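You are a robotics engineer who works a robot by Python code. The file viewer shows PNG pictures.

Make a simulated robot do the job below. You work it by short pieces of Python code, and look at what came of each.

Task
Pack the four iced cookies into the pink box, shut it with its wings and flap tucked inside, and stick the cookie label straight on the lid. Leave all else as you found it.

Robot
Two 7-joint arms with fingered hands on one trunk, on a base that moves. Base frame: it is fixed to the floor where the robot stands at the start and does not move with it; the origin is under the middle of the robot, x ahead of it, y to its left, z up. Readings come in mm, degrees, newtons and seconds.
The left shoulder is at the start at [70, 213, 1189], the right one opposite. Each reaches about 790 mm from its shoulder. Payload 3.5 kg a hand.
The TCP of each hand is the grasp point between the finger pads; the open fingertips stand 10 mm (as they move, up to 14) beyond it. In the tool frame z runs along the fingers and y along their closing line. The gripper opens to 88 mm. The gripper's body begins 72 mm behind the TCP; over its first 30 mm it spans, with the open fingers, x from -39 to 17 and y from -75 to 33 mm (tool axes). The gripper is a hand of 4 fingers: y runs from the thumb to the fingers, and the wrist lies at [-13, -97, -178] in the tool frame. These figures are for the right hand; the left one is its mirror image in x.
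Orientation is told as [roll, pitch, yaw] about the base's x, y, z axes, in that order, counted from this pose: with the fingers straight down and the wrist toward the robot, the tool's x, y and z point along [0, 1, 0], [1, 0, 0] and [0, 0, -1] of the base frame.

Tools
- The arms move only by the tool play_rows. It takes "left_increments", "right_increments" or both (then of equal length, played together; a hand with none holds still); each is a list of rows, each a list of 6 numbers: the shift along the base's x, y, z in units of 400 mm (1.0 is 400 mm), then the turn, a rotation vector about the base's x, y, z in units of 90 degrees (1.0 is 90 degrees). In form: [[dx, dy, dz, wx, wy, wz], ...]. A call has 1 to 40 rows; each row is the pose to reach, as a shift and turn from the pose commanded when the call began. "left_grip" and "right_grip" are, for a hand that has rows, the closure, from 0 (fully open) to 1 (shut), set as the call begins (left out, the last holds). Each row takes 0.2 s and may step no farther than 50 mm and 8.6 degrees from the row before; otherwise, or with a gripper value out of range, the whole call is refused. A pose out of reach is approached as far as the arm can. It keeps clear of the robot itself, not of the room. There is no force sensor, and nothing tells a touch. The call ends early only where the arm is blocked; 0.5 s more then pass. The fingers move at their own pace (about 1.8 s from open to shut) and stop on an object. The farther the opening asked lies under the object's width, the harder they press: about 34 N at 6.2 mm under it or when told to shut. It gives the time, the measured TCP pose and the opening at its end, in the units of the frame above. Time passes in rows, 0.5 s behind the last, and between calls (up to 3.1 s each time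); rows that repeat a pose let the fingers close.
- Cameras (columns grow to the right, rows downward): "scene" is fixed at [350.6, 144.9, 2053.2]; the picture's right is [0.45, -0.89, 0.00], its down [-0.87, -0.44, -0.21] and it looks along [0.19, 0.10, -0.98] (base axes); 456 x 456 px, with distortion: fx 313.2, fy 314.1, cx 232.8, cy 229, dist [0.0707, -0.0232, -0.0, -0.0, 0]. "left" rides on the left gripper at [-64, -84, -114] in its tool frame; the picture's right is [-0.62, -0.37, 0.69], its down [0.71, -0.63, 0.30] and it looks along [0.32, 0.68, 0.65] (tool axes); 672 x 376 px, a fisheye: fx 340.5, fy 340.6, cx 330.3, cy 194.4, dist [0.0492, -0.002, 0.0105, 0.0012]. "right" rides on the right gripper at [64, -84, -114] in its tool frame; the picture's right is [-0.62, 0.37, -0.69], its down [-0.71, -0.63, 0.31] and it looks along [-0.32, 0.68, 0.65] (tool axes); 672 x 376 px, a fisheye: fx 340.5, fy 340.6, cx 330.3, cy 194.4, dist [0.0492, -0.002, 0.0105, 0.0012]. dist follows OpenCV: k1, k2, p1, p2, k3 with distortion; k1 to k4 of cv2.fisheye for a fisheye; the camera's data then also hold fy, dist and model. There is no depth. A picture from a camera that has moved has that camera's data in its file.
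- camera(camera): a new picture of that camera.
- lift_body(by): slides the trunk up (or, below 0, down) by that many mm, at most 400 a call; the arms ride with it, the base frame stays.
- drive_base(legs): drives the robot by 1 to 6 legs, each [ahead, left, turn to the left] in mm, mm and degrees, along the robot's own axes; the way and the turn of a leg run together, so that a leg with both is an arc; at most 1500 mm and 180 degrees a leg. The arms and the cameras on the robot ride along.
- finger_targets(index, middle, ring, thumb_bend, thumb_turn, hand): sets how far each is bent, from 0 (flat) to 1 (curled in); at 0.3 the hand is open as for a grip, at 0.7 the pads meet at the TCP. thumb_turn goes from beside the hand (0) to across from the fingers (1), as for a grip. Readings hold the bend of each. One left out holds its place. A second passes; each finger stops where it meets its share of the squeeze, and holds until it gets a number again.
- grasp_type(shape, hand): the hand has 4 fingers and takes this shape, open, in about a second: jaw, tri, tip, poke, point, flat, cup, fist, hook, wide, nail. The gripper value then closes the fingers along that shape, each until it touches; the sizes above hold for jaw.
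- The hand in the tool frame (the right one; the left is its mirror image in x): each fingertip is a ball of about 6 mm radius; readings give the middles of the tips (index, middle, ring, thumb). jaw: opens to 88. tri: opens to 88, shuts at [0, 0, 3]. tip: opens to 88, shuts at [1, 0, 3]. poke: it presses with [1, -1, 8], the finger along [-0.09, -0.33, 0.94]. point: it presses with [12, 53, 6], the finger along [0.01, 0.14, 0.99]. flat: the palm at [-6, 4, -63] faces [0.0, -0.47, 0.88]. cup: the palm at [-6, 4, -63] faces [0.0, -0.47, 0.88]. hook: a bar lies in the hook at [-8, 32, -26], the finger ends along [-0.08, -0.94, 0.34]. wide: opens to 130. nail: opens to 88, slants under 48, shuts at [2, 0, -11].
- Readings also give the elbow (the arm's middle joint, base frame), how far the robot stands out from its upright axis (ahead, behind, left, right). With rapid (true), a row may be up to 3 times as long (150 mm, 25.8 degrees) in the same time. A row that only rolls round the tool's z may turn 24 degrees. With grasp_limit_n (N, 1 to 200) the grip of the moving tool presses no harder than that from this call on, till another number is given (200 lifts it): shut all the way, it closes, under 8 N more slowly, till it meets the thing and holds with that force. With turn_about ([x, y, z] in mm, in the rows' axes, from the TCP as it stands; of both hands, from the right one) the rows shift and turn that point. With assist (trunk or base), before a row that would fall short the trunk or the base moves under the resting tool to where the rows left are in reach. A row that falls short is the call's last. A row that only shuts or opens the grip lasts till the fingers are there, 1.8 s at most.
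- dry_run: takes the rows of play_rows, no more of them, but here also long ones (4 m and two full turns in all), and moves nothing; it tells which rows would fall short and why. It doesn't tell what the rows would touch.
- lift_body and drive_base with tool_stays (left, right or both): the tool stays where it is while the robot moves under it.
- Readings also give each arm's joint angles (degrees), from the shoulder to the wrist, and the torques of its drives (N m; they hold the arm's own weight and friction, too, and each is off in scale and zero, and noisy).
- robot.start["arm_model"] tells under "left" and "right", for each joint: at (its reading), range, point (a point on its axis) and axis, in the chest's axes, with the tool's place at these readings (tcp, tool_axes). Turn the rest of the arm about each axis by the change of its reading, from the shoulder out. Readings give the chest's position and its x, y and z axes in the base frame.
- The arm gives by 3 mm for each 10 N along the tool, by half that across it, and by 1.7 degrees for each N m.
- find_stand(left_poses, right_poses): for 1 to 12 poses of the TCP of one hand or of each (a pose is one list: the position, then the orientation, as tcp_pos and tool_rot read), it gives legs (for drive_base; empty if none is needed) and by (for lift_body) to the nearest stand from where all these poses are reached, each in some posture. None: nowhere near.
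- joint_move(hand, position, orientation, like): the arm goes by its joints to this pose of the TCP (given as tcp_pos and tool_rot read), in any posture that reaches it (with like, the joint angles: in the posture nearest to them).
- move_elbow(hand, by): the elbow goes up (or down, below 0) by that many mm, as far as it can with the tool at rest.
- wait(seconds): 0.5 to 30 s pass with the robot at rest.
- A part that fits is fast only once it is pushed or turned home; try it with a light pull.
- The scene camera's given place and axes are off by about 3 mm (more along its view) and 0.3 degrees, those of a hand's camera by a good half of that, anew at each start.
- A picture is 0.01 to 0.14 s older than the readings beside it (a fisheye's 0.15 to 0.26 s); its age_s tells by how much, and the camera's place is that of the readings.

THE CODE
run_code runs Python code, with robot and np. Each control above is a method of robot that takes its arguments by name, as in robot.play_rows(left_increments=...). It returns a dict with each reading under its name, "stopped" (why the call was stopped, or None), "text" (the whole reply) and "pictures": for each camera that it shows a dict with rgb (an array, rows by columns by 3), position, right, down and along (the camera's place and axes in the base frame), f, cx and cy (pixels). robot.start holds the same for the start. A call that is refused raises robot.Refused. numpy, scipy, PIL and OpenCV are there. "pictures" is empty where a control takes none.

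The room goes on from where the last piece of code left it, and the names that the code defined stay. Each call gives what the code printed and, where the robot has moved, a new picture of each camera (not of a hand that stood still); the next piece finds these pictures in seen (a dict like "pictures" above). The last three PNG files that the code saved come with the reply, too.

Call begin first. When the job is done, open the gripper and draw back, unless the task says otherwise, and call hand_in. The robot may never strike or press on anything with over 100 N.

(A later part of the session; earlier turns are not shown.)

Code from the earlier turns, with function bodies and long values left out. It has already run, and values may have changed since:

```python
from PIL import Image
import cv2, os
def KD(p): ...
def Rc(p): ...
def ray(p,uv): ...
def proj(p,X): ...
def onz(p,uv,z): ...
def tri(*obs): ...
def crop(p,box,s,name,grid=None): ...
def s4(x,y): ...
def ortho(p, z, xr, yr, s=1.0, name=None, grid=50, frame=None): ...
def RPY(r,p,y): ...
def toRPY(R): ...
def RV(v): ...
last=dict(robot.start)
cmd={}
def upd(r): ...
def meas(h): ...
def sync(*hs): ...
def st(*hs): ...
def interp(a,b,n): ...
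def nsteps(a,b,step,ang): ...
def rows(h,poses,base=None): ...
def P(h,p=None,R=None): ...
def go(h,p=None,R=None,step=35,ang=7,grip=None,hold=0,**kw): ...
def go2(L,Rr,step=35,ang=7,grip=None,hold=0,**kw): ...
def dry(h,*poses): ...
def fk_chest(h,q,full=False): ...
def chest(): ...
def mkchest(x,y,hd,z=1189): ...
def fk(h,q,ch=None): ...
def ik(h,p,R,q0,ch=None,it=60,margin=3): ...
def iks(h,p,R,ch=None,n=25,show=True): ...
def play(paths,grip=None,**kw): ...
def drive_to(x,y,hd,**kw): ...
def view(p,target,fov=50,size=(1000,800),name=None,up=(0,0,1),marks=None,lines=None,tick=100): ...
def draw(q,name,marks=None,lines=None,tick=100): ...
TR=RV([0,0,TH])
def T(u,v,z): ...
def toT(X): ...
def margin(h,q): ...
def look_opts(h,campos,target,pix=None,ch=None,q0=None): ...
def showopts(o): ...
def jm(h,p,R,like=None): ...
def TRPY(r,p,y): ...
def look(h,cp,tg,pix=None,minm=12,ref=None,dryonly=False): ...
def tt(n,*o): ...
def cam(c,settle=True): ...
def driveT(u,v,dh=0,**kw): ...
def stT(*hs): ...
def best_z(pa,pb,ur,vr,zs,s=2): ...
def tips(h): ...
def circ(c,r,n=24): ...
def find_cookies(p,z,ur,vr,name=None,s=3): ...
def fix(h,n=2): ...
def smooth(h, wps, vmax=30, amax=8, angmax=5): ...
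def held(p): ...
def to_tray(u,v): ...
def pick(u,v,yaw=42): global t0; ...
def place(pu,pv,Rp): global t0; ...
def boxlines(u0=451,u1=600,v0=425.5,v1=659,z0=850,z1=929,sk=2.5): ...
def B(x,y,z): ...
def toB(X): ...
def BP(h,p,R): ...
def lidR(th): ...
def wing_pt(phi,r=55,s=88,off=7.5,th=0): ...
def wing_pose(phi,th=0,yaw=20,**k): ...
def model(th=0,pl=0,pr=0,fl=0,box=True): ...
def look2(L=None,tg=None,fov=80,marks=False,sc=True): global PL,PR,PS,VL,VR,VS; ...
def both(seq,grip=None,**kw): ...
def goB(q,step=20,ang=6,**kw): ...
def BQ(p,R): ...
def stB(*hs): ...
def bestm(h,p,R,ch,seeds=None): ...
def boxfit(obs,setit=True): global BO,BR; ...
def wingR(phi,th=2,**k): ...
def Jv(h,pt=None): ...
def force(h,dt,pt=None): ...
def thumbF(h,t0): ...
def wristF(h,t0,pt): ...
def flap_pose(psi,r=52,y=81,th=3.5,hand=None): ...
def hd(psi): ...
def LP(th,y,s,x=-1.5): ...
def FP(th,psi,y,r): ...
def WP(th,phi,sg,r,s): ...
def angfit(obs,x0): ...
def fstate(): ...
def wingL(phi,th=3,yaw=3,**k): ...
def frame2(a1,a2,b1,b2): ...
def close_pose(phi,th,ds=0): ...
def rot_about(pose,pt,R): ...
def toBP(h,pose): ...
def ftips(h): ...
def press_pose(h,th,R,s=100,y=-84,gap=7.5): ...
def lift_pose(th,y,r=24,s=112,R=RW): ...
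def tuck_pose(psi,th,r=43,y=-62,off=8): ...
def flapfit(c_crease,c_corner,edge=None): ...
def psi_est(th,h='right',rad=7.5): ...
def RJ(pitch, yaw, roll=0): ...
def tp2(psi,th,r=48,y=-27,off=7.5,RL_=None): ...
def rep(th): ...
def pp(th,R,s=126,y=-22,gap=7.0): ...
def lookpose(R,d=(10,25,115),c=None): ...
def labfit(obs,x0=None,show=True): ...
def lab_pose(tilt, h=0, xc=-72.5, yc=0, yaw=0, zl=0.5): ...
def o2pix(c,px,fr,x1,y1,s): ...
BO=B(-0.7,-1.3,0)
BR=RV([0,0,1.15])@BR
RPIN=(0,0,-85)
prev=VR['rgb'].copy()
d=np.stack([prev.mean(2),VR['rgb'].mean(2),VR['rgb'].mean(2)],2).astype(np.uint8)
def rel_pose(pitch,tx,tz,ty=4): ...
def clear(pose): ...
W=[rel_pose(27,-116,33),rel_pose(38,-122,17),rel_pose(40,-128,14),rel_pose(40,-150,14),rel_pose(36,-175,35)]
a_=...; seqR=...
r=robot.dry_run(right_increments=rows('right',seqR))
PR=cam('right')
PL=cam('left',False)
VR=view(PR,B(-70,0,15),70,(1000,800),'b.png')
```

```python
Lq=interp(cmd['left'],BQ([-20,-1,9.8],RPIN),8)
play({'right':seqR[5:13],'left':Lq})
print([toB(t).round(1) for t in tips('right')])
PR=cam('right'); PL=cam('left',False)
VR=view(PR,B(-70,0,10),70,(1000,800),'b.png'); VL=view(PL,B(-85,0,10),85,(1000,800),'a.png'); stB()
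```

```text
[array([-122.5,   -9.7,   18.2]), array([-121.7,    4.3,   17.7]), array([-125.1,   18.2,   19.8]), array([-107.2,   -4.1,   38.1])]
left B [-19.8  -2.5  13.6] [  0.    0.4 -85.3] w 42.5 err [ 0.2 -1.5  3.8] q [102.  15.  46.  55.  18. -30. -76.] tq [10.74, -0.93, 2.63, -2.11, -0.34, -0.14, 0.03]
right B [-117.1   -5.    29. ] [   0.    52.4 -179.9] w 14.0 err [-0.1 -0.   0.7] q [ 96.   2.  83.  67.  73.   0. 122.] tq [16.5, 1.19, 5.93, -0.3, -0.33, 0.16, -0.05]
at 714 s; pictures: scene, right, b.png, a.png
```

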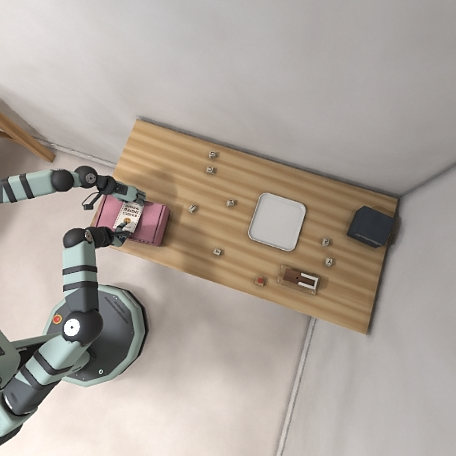

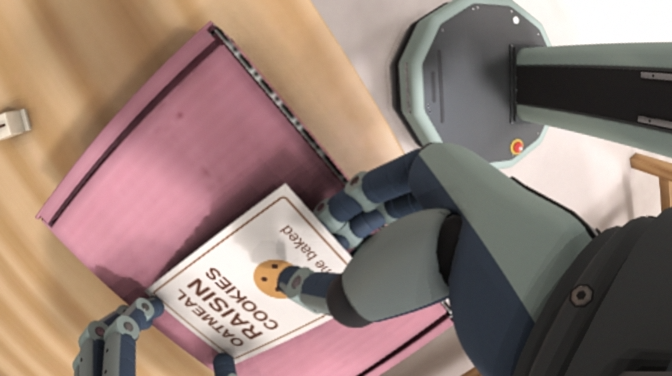

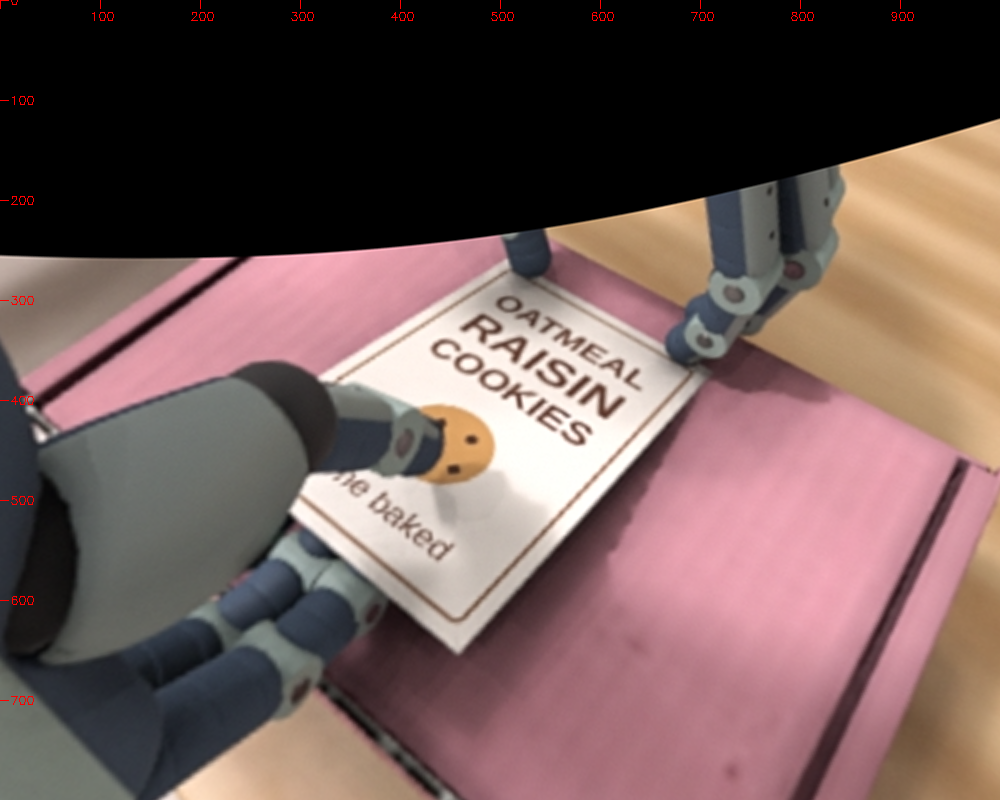

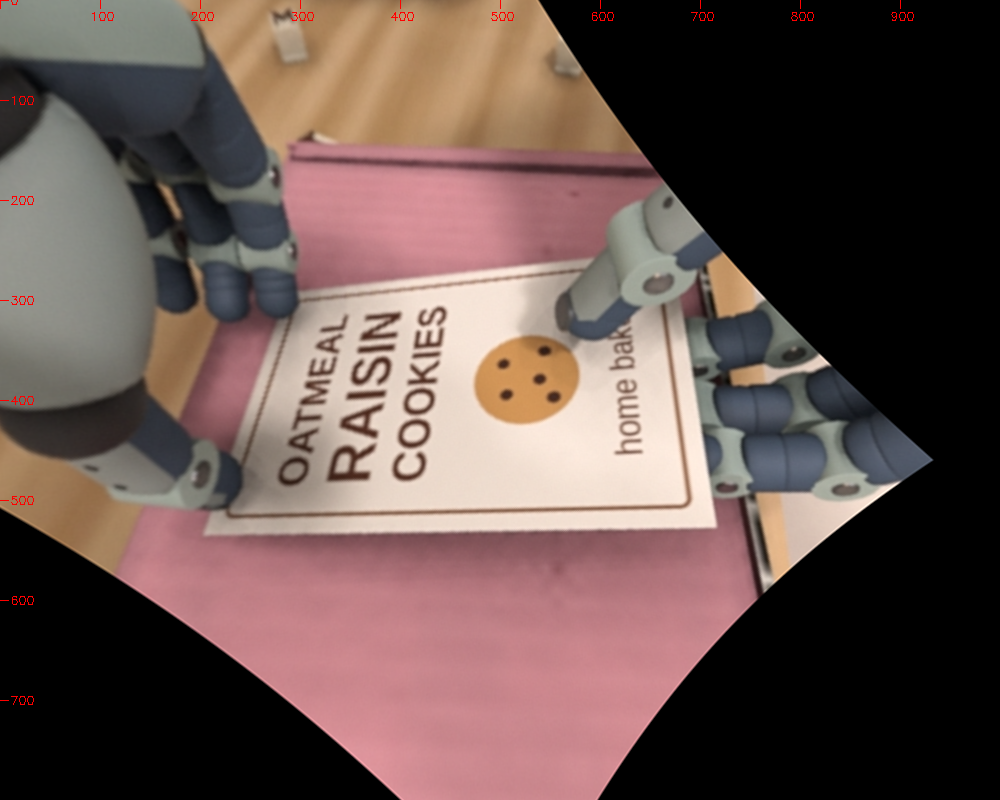

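```python
Lq=interp(cmd['left'],BQ([-20,-1,8.8],RPIN),8)
play({'right':seqR[13:],'left':Lq})
PR=cam('right'); PL=cam('left',False)
VR=view(PR,B(-75,0,0),70,(1000,800),'b.png'); stB()
oa=ortho(PL,0,(-165,15),(-125,125),4,'a.png',grid=25,frame=(BO,BR))
```

```text
left B [-19.2  -1.   12.6] [  0.    0.  -85.4] w 41.9 err [0.8 0.  3.8] q [102.  15.  46.  55.  18. -30. -76.] tq [10.36, -0.5, 2.38, -1.94, -0.3, 0.09, -0.01]
right B [-168.7   -4.2   45.8] [ -0.2  53.9 179.6] w 14.0 err [ 1.6  0.8 -0.7] q [101.  12.  80.  90.  70.   1. 136.] tq [15.29, 0.56, 6.6, -0.76, -0.27, 0.18, -0.05]
at 718 s; pictures: scene, right, b.png, a.png
```

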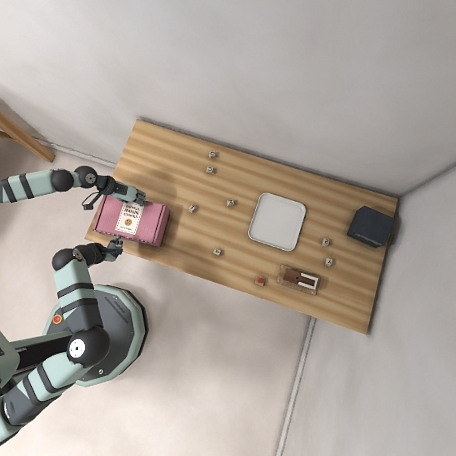

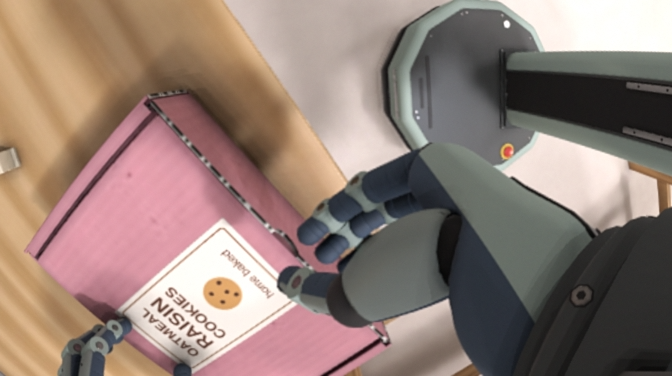

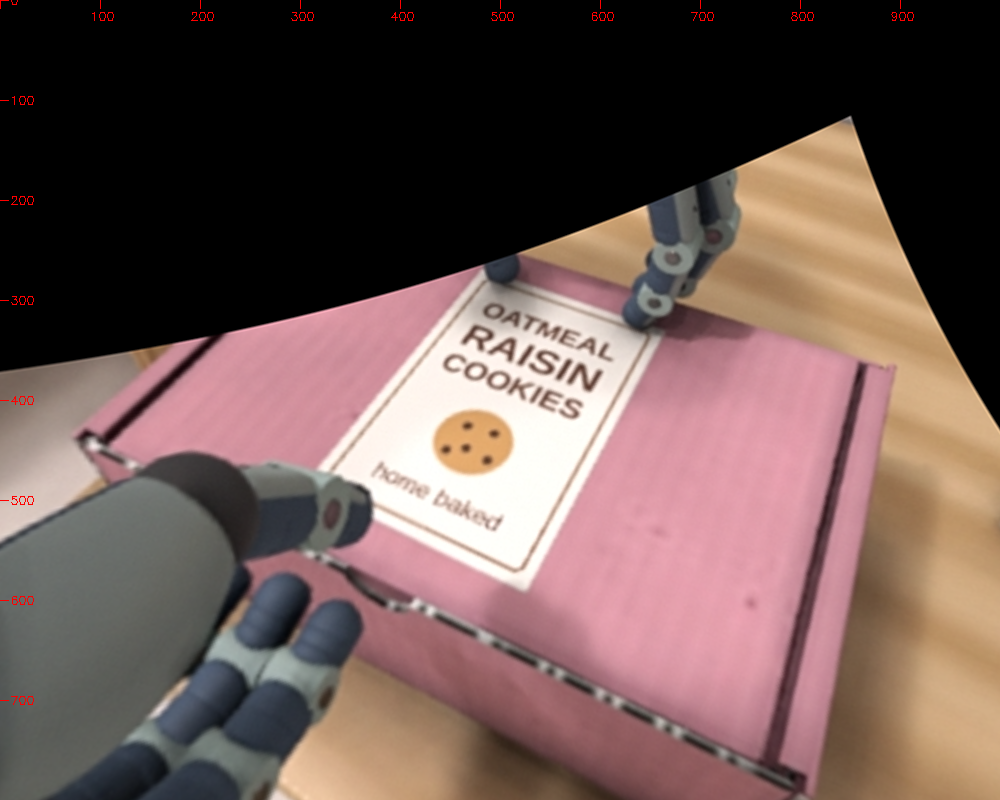

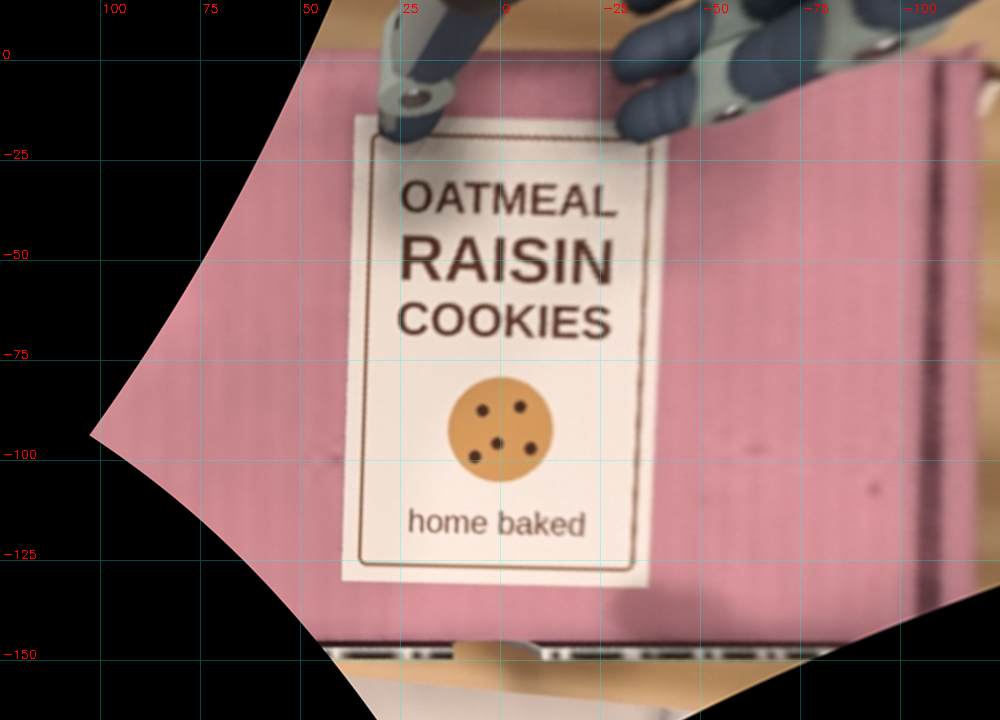

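```python
go('right',*rel_pose(28,-215,75,ty=-40),step=15,ang=4)
def press(x,y=-1,tq=0.8,grip=None,zmin=-4):
    go('left',*BQ([toB(cmd['left'][0])[0],toB(cmd['left'][0])[1],24],RPIN),step=6)
    go('left',*BQ([x,y,22],RPIN),step=15,grip=grip,hold=0 if grip is None else 3)
    go('left',*BQ([x,y,14],RPIN),step=4); b=np.array(last['left_joint torques'])
    for z in np.arange(9,zmin-0.1,-2):
        go('left',*BQ([x,y,z],RPIN),step=3); d=np.array(last['left_joint torques'])-b
        if d[4]>tq: break
    upd(robot.wait(seconds=1.5)); d=np.array(last['left_joint torques'])-b
    print(x,'cmd z',z,'tips',[toB(t).round(1) for t in tips('left')],'dtq5',d[4].round(2),'F',force('left',d).round(1),last['left_bend'])
press(-76,tq=0.7)
PR=cam('right'); PL=cam('left',False)
VR=view(PR,B(-75,0,0),70,(1000,800),'b.png'); VL=view(PL,B(-95,0,0),90,(1000,800),'a.png')
```

```text
-76 cmd z 5.0 tips [array([-79.3, -29.6,   7. ]), array([-66.1, -28.4,   7.4]), array([-51.2, -29. ,  11.2]), array([-78.2,  25.2,   7.4])] dtq5 0.98 F [ 0.7 -2.   4.3] [0.52, 0.51, 0.5, 0.51, 1.0]
at 726 s; pictures: scene, right, left, b.png, a.png
```

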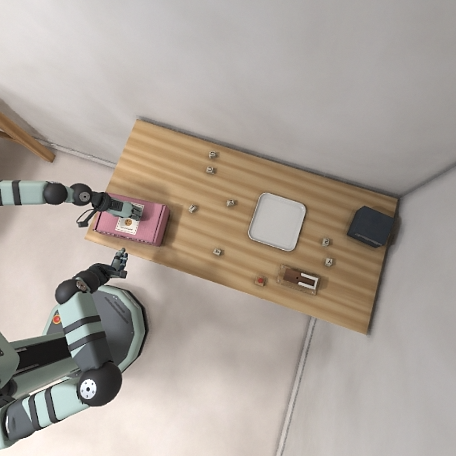

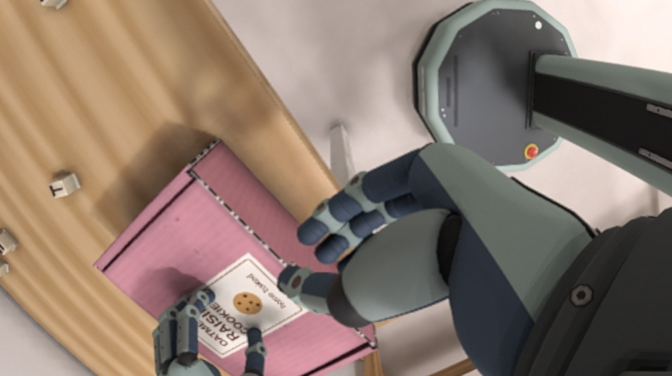

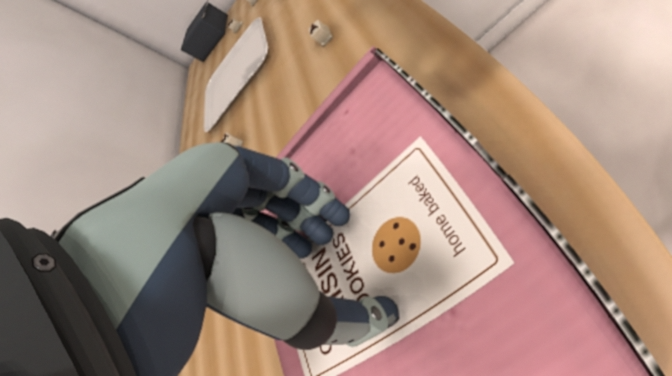

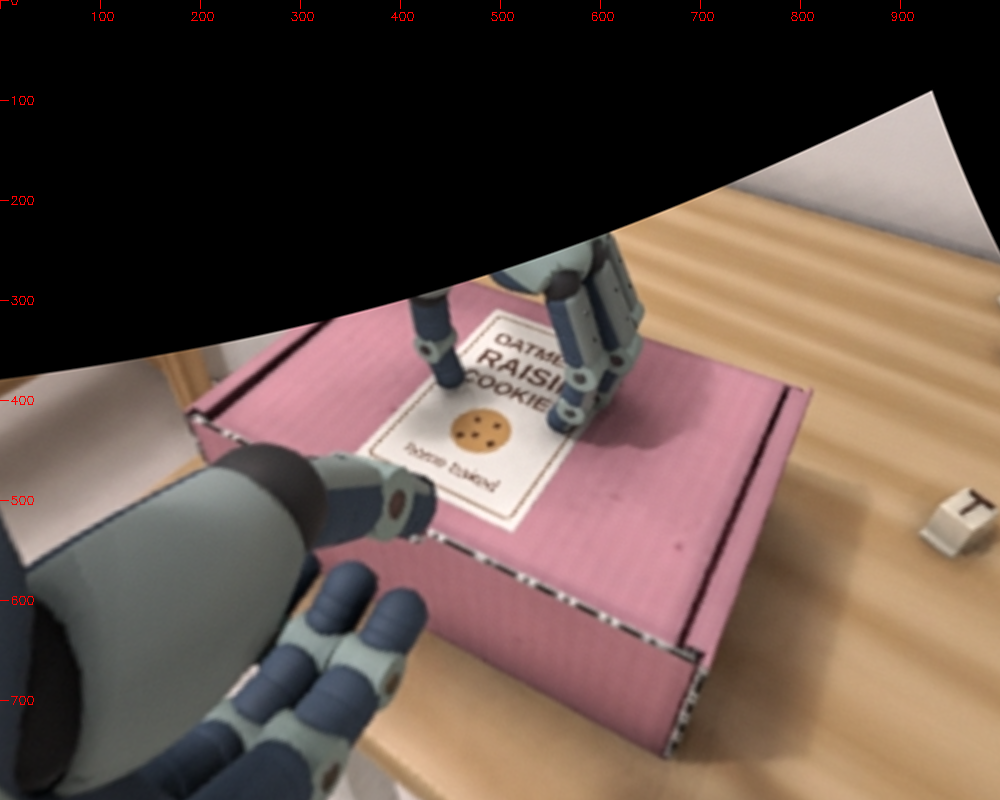

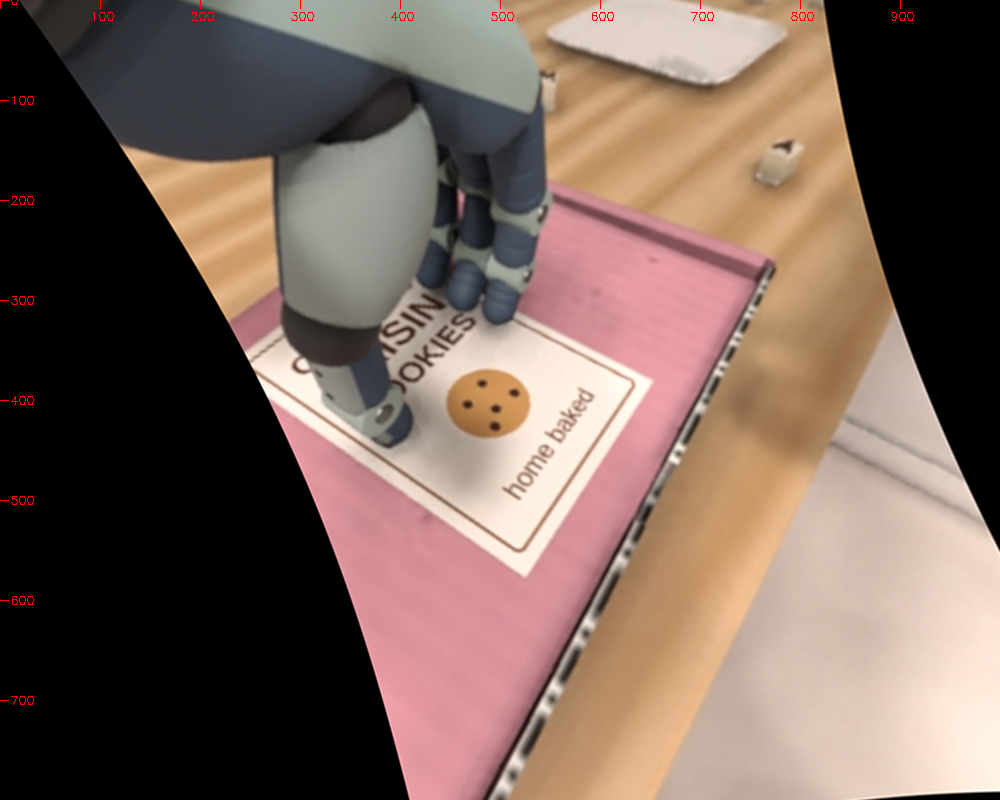

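```python
press(-117,y=1,tq=0.9)
press(-28,y=-1,tq=0.9)
press(-50,y=0,tq=0.9,grip=0.8)
press(-100,y=1,tq=0.9)
press(-76,y=0,tq=1.3,zmin=-2)
go('left',*BQ([-76,0,30],RPIN),step=6)
go('left',*BQ([-10,20,100],RPIN),step=20,grip=0,grasp_limit_n=200)
PR=cam('right'); PL=cam('left',False)
oa=ortho(PL,0,(-165,15),(-125,125),4,'a.png',grid=0,frame=(BO,BR))
ob=ortho(PR,0,(-165,15),(-125,125),4,'b.png',grid=0,frame=(BO,BR))
```

```text
-117 cmd z 5.0 tips [array([-120.1,  -25.4,    6.4]), array([-107.3,  -24. ,    5.5]), array([-92. , -25. ,  10.6]), array([-118.8,   29.3,    7. ])] dtq5 1.07 F [-1.3 -2.3  3.4] [0.52, 0.51, 0.5, 0.51, 1.0]
-28 cmd z 3.0 tips [array([-28.9, -30.8,   7.6]), array([-15.6, -29.6,   9.2]), array([ -1.3, -29.2,  12.5]), array([-28.5,  24.7,   8.8])] dtq5 1.35 F [-0.6 -0.1 10.3] [0.5, 0.51, 0.5, 0.5, 1.0]
-50 cmd z 3.0 tips [array([-54.4, -16.9,   8.7]), array([-39.4, -14.2,   8.6]), array([-25.3, -13.5,  11.7]), array([-50.1,  15.8,   8.7])] dtq5 1.11 F [-2.2  0.9  9.5] [0.61, 0.62, 0.62, 0.62, 1.0]
-100 cmd z 1.0 tips [array([-102.2,  -15.5,    5.4]), array([-88.3, -13.2,   6. ]), array([-74.3, -14. ,   8. ]), array([-99.6,  13.7,   6.3])] dtq5 1.23 F [-1.5 -0.2  8.1] [0.63, 0.64, 0.62, 0.61, 1.0]
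-76 cmd z 3.0 tips [array([-78.6, -17.8,   5.5]), array([-65. , -16.2,   6. ]), array([-51.4, -16.1,   9.8]), array([-75.9,  12.6,   7.9])] dtq5 1.53 F [ 1.  -3.2  6.9] [0.62, 0.63, 0.62, 0.61, 1.0]
at 765 s; pictures: scene, left, a.png, b.png
```

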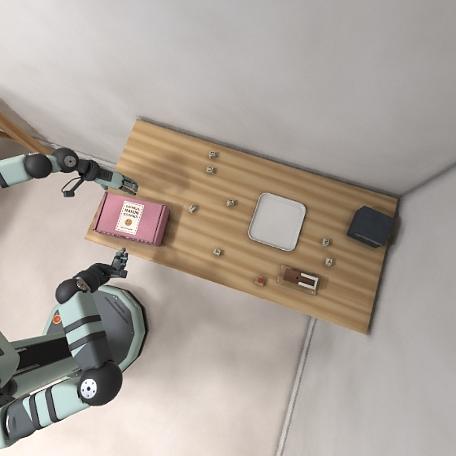

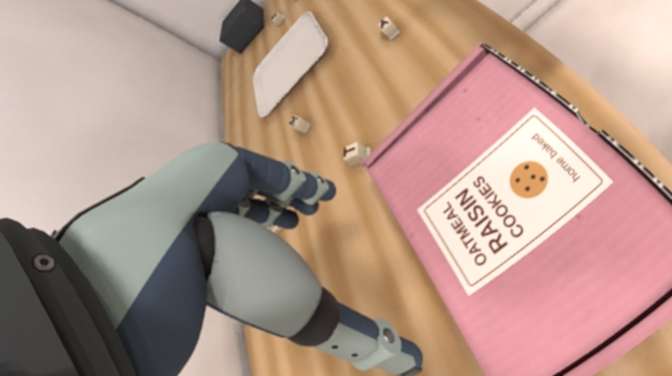

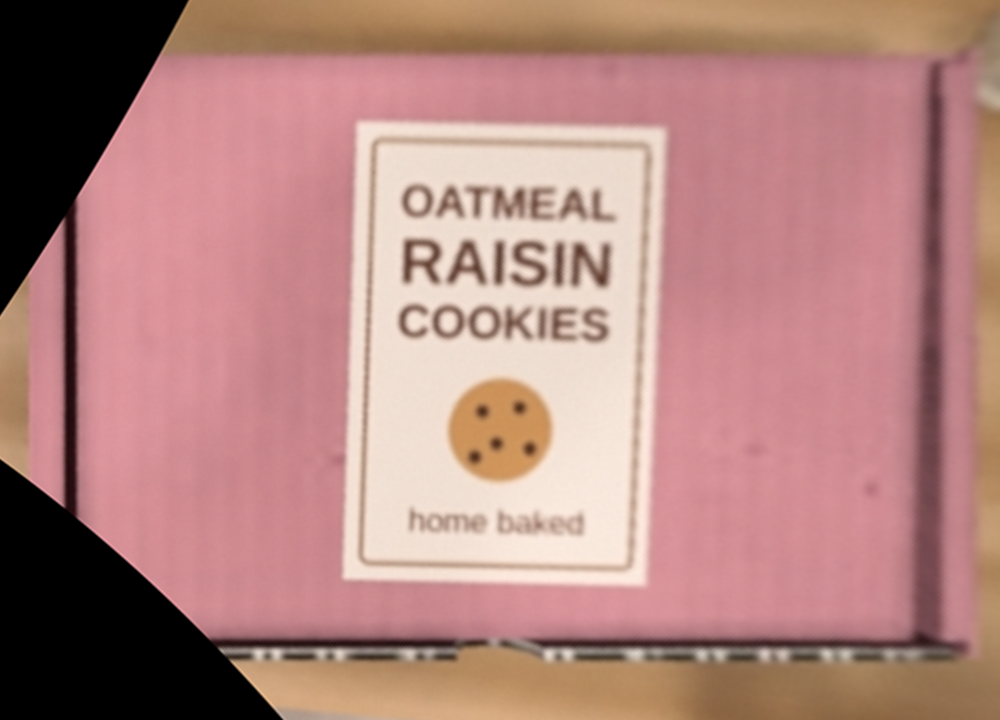

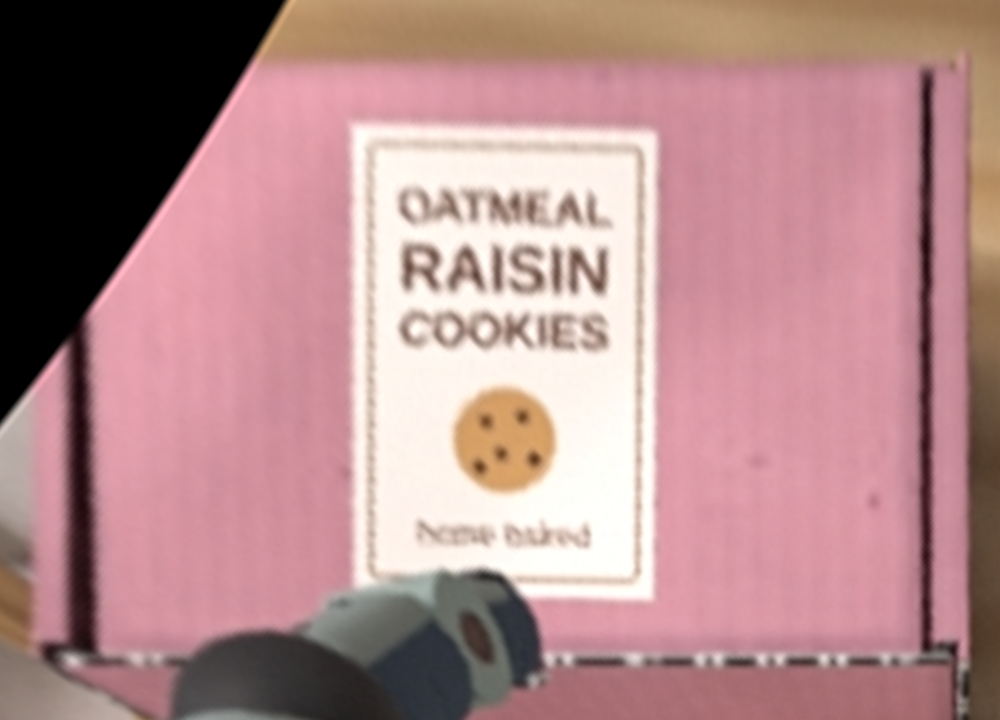

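```python
before=oa.copy()
go('left',*BQ([-76,2,24],RPIN),step=20,grip=0.52,grasp_limit_n=3,hold=3)
go('left',*BQ([-76,2,14],RPIN),step=4); b=np.array(last['left_joint torques'])
go('left',*BQ([-76,2,8],RPIN),step=2,hold=1); print((np.array(last['left_joint torques'])-b).round(2),[toB(t).round(1) for t in tips('left')[[0,3]]])
go('left',*BQ([-76,-6,8],RPIN),step=1.5,hold=1); print((np.array(last['left_joint torques'])-b).round(2),[toB(t).round(1) for t in tips('left')[[0,3]]])
go('left',*BQ([-76,-6,28],RPIN),step=5)
go('left',*BQ([-10,20,100],RPIN),step=20,grip=0,grasp_limit_n=200)
PL=cam('left')
oa=ortho(PL,0,(-165,15),(-125,125),4,'a.png',grid=0,frame=(BO,BR))
Image.fromarray(np.stack([before[:,:,1],oa[:,:,1],oa[:,:,1]],2)).save('b.png')
```

```text
[-0.9  0.6 -1.1  0.7  0.3 -0.2 -0.1] [array([-77.2, -25.7,   7.2]), array([-76.5,  29.1,   8.2])]
[-0.8  0.  -0.8  0.7  0.3 -0.1  0. ] [array([-77.1, -34.6,   5.9]), array([-76.4,  20.2,   6.9])]
at 775 s; pictures: scene, left, a.png, b.png
```

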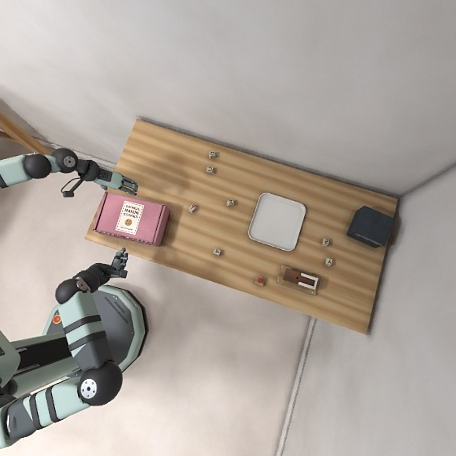

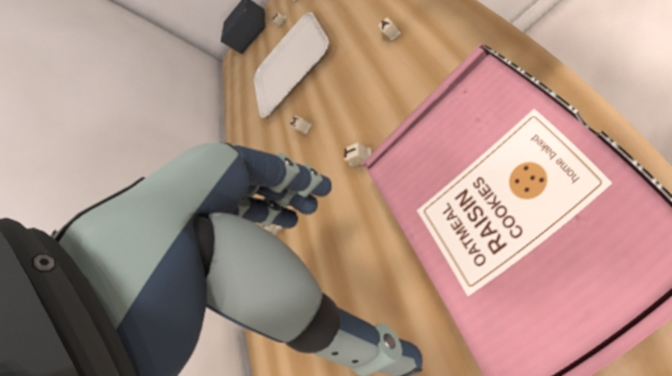

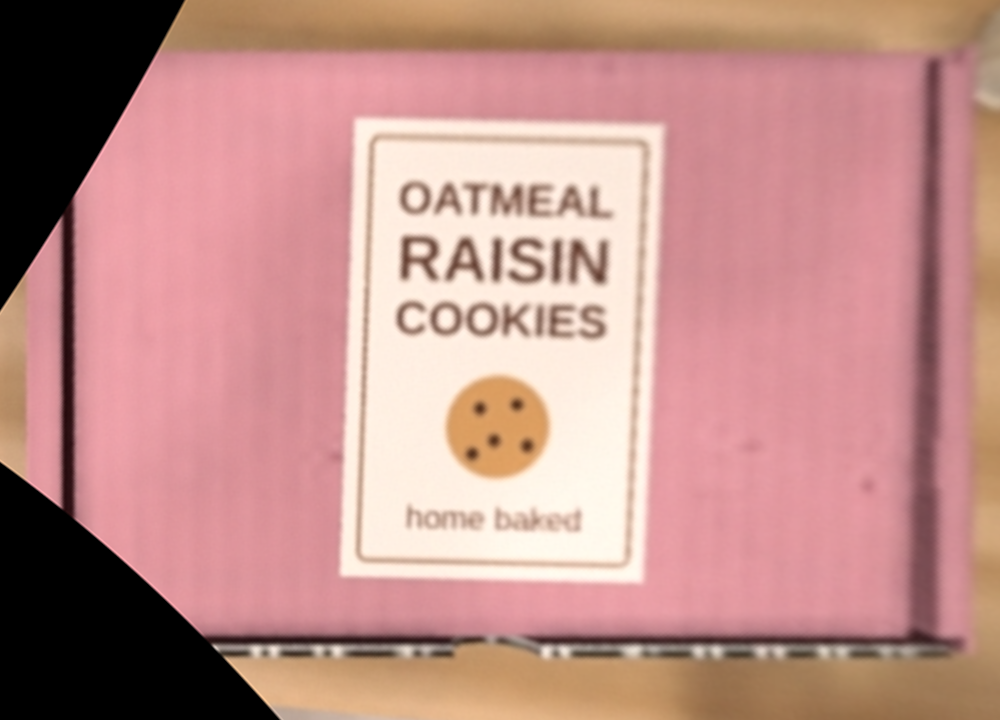

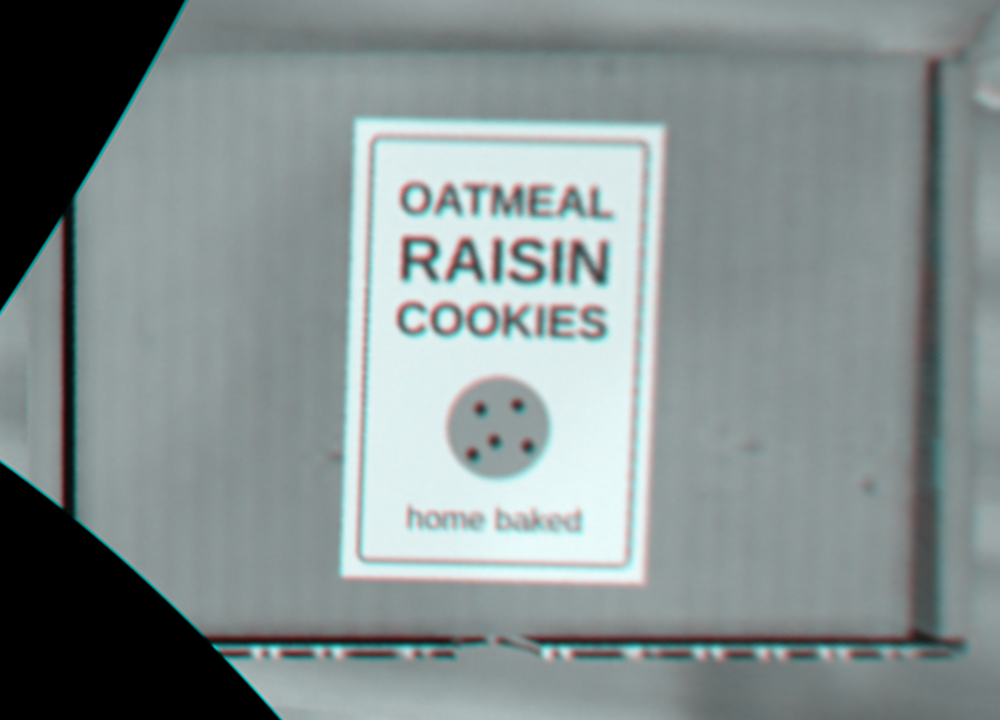

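```python
go('left',*BQ([0,110,150],(0,0,-88)),step=25)
p,R=cmd['right']; go('right',p+[0,0,50],step=15,grip=0,hold=5,grasp_limit_n=200)
driveT(-190,790,-28)
upd(robot.wait(seconds=5)); stB()
PS=cam('scene'); PR=cam('right',False); PL=cam('left',False)
S0=robot.start['pictures']['scene']
a0=ortho(S0,860,(380,980),(-440,720),0.9,None,grid=0,frame=(np.zeros(3),TR)); a1=ortho(PS,860,(380,980),(-440,720),0.9,None,grid=0,frame=(np.zeros(3),TR))
Image.fromarray(np.vstack([a0,a1])).save('a.png')
VR=view(PR,B(-75,0,-20),50,(1000,700),'b.png'); VL=view(PL,B(-75,0,-20),60,(1000,700),'c.png')
```

```text
base [-301.7, 757.2, -19.7]
baseT [-189.2  792.8] -28.0
left B [-131.9  137.8  151.1] [  0.1   0.1 -88.4] w 80.0 err [ 0.1  0.1 -0.1] q [124.  32.  44.  71.  28. -40. -84.] tq [10.47, -2.66, 4.14, -2.84, -0.75, 0.03, 0.04]
right B [-345.   -17.2  136. ] [ -0.3  61.9 179.1] w 81.3 err [ 0.2  0.1 -0.1] q [112.  28.  83. 108.  70.  -1. 140.] tq [13.99, 0.26, 6.54, -1.38, -0.34, 0.24, -0.06]
at 792 s; pictures: scene, right, left, a.png, b.png, c.png
```

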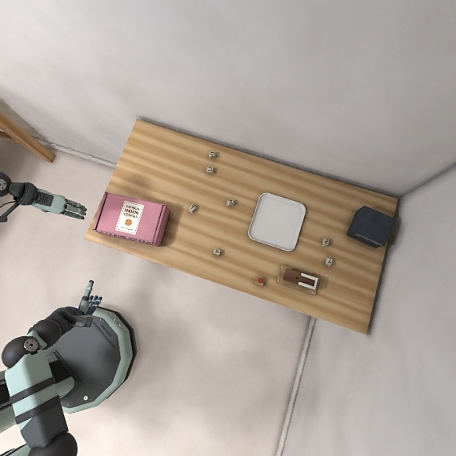

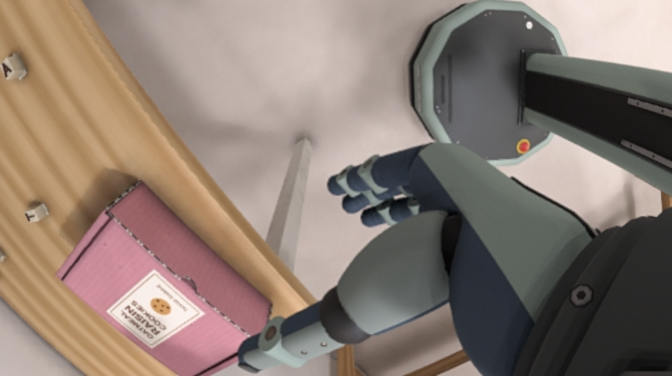

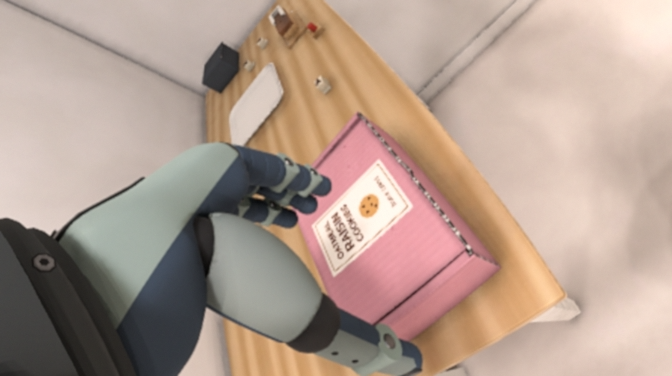

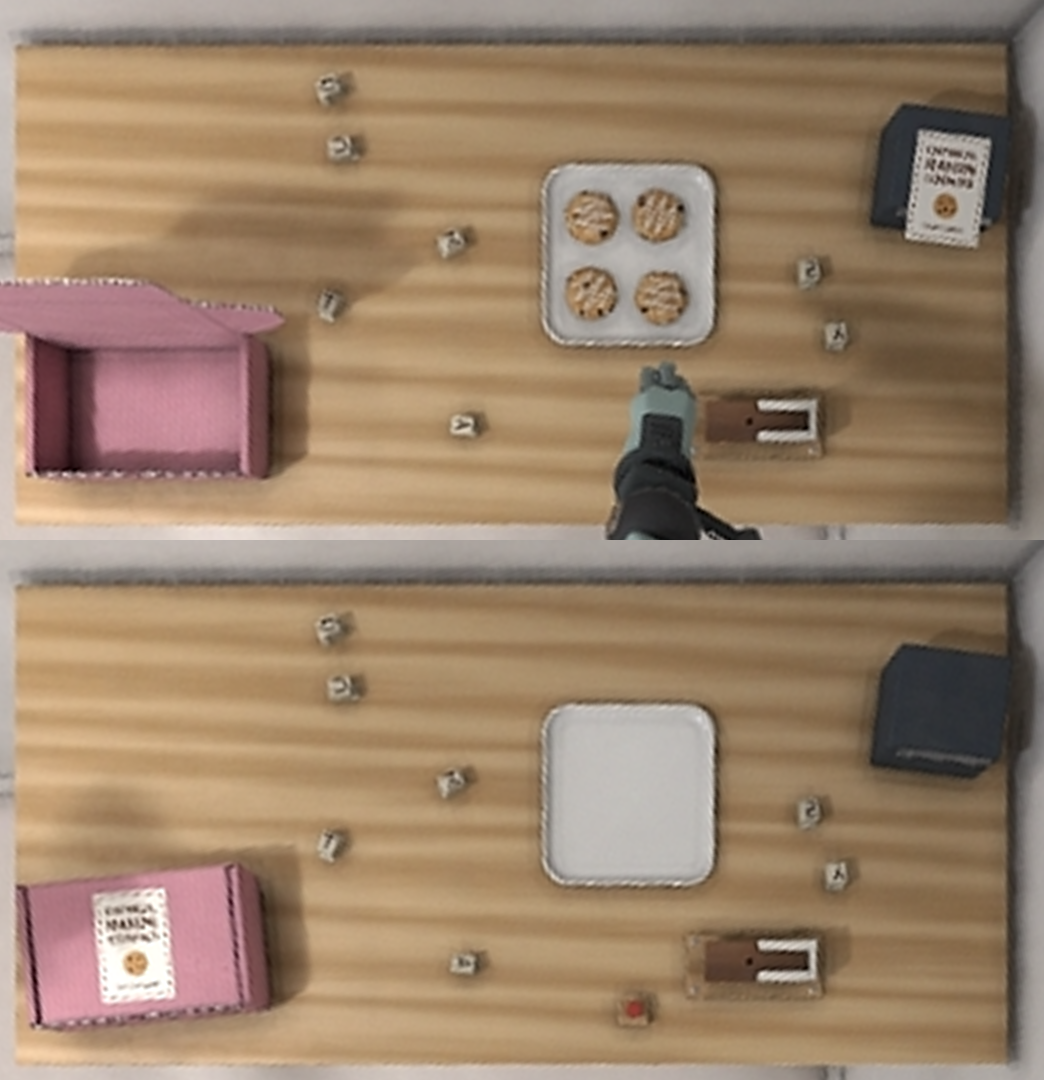

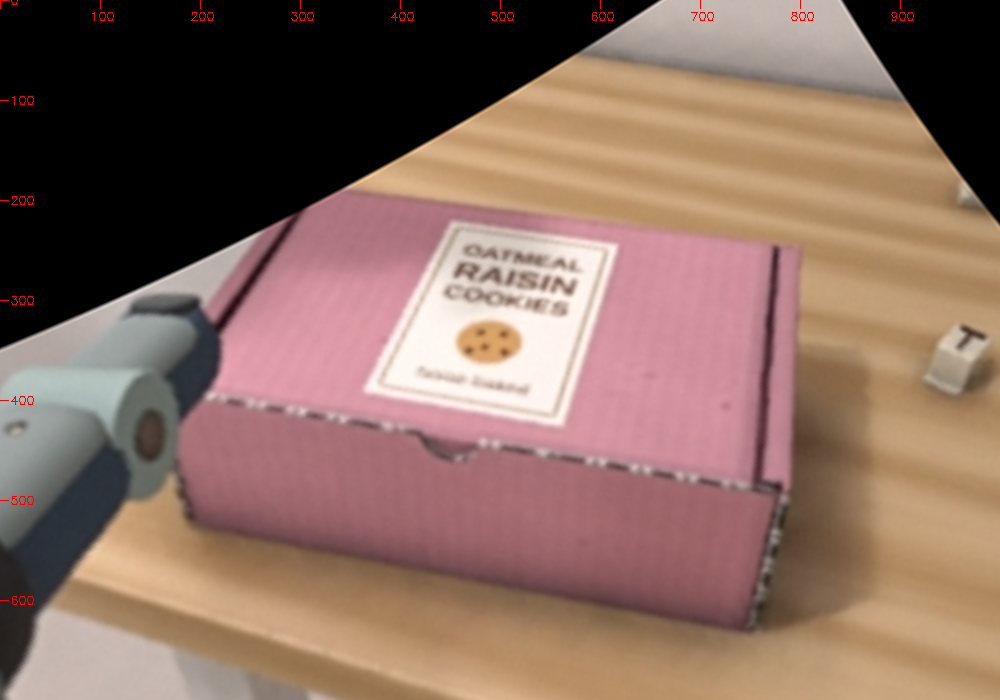

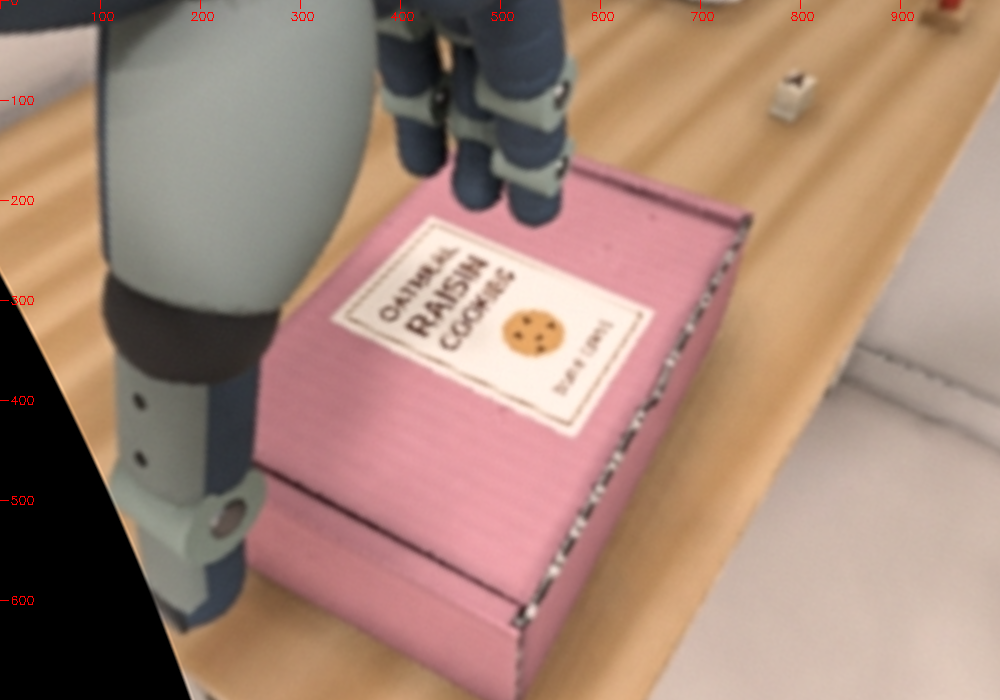

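```python
ims=[]
pics=[S0,PS,cam('scene',False)]
for p in pics: ims.append(ortho(p,868,(470,550),(175,255),4,None,grid=0,frame=(np.zeros(3),TR)))
u=proj(S0,T(510,215,865)); print(u); x_,y_=int(round(u[0])),int(round(u[1]))
raw=[cv2.resize(p['rgb'][y_-10:y_+10,x_-10:x_+10],(320,320),interpolation=cv2.INTER_NEAREST) for p in pics]
Image.fromarray(np.vstack([np.hstack(ims),np.hstack(raw)])).save('a.png')
# all camera pictures still held in the session that see this keycap
cands=[]
def scan(n,o,d=0):
    if isinstance(o,dict):
        if 'rgb' in o and 'position' in o and o['rgb'].shape[:2]==(376,672): cands.append((n,o))
        elif d<2:
            for k,v in o.items(): scan(n+'.'+str(k),v,d+1)
    elif isinstance(o,(list,tuple)) and d<1 and len(o)<30:
        for i,v in enumerate(o): scan(n+'[%d]'%i,v,d+1)
for n,o in list(globals().items()):
    if not n.startswith('_') and n not in('cands',): scan(n,o)
scan('start',robot.start['pictures'],1)
K=T(510,215,865); good=[]; seen_=set()
for n,o in cands:
    if id(o) in seen_: continue
    seen_.add(id(o)); d=K-np.array(o['position'])
    if d@np.array(o['along'])>0:
        u=proj(o,K)
        if 5<u[0]<667 and 5<u[1]<371: good.append((n,o)); print(n,u.round(),round(np.linalg.norm(d)))
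```

```text
[214.2 250.3]
seen.right [14. 74.] 502
seen.left [323.  85.] 643
A1 [585.  30.] 552
A1r [202. 185.] 547
CAMT.left [395. 330.] 1178
CAMT.right [ 49. 114.] 1124
A2 [581.  10.] 522
A2r [214. 177.] 514
B2 [554.  72.] 682
pl [443.   5.] 751
pl2 [443.   6.] 752
PL [323.  85.] 643
PR [14. 74.] 502
Q1 [522. 318.] 584
PL5 [438.  64.] 601
at 794 s; pictures: a.png
```

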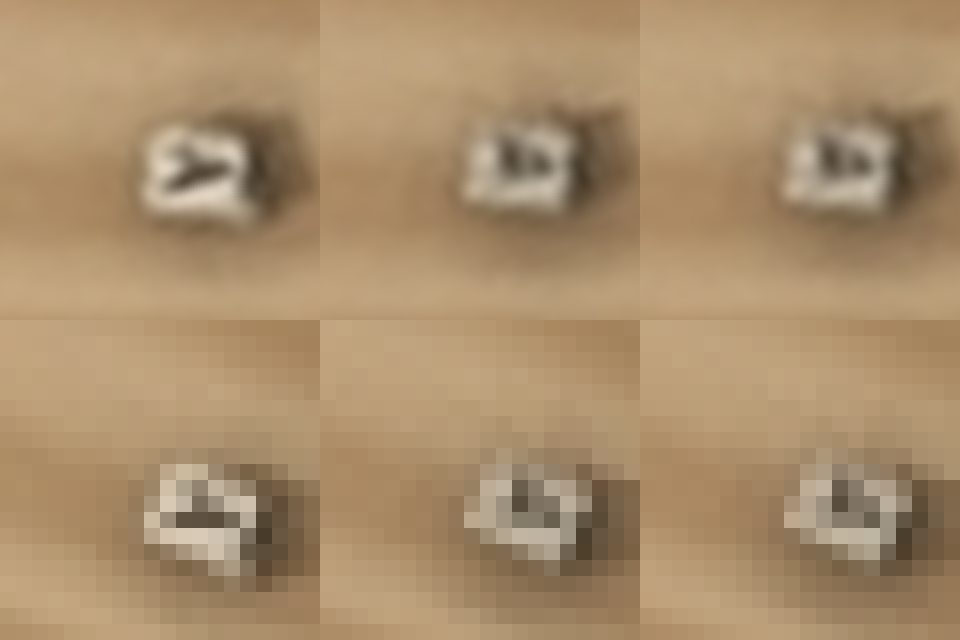

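```python
ims=[]
for n in ['A1','A2','A1r','A2r','B2','PL5','PR','PL']:
    im=ortho(globals()[n],871,(480,545),(178,243),4,None,grid=0,frame=(np.zeros(3),TR)); cv2.putText(im,n,(4,16),0,.6,(255,0,0),2); ims.append(im)
Image.fromarray(np.vstack([np.hstack(ims[:4]),np.hstack(ims[4:])])).save('a.png')
```

```text
at 794 s; pictures: a.png
```

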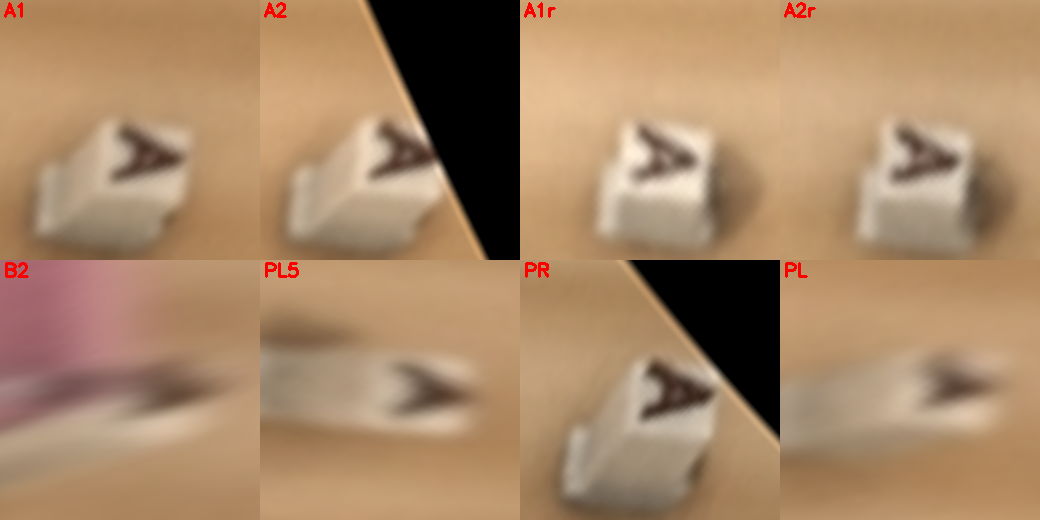

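Request:
hand_in()

```text
Handed in.
```

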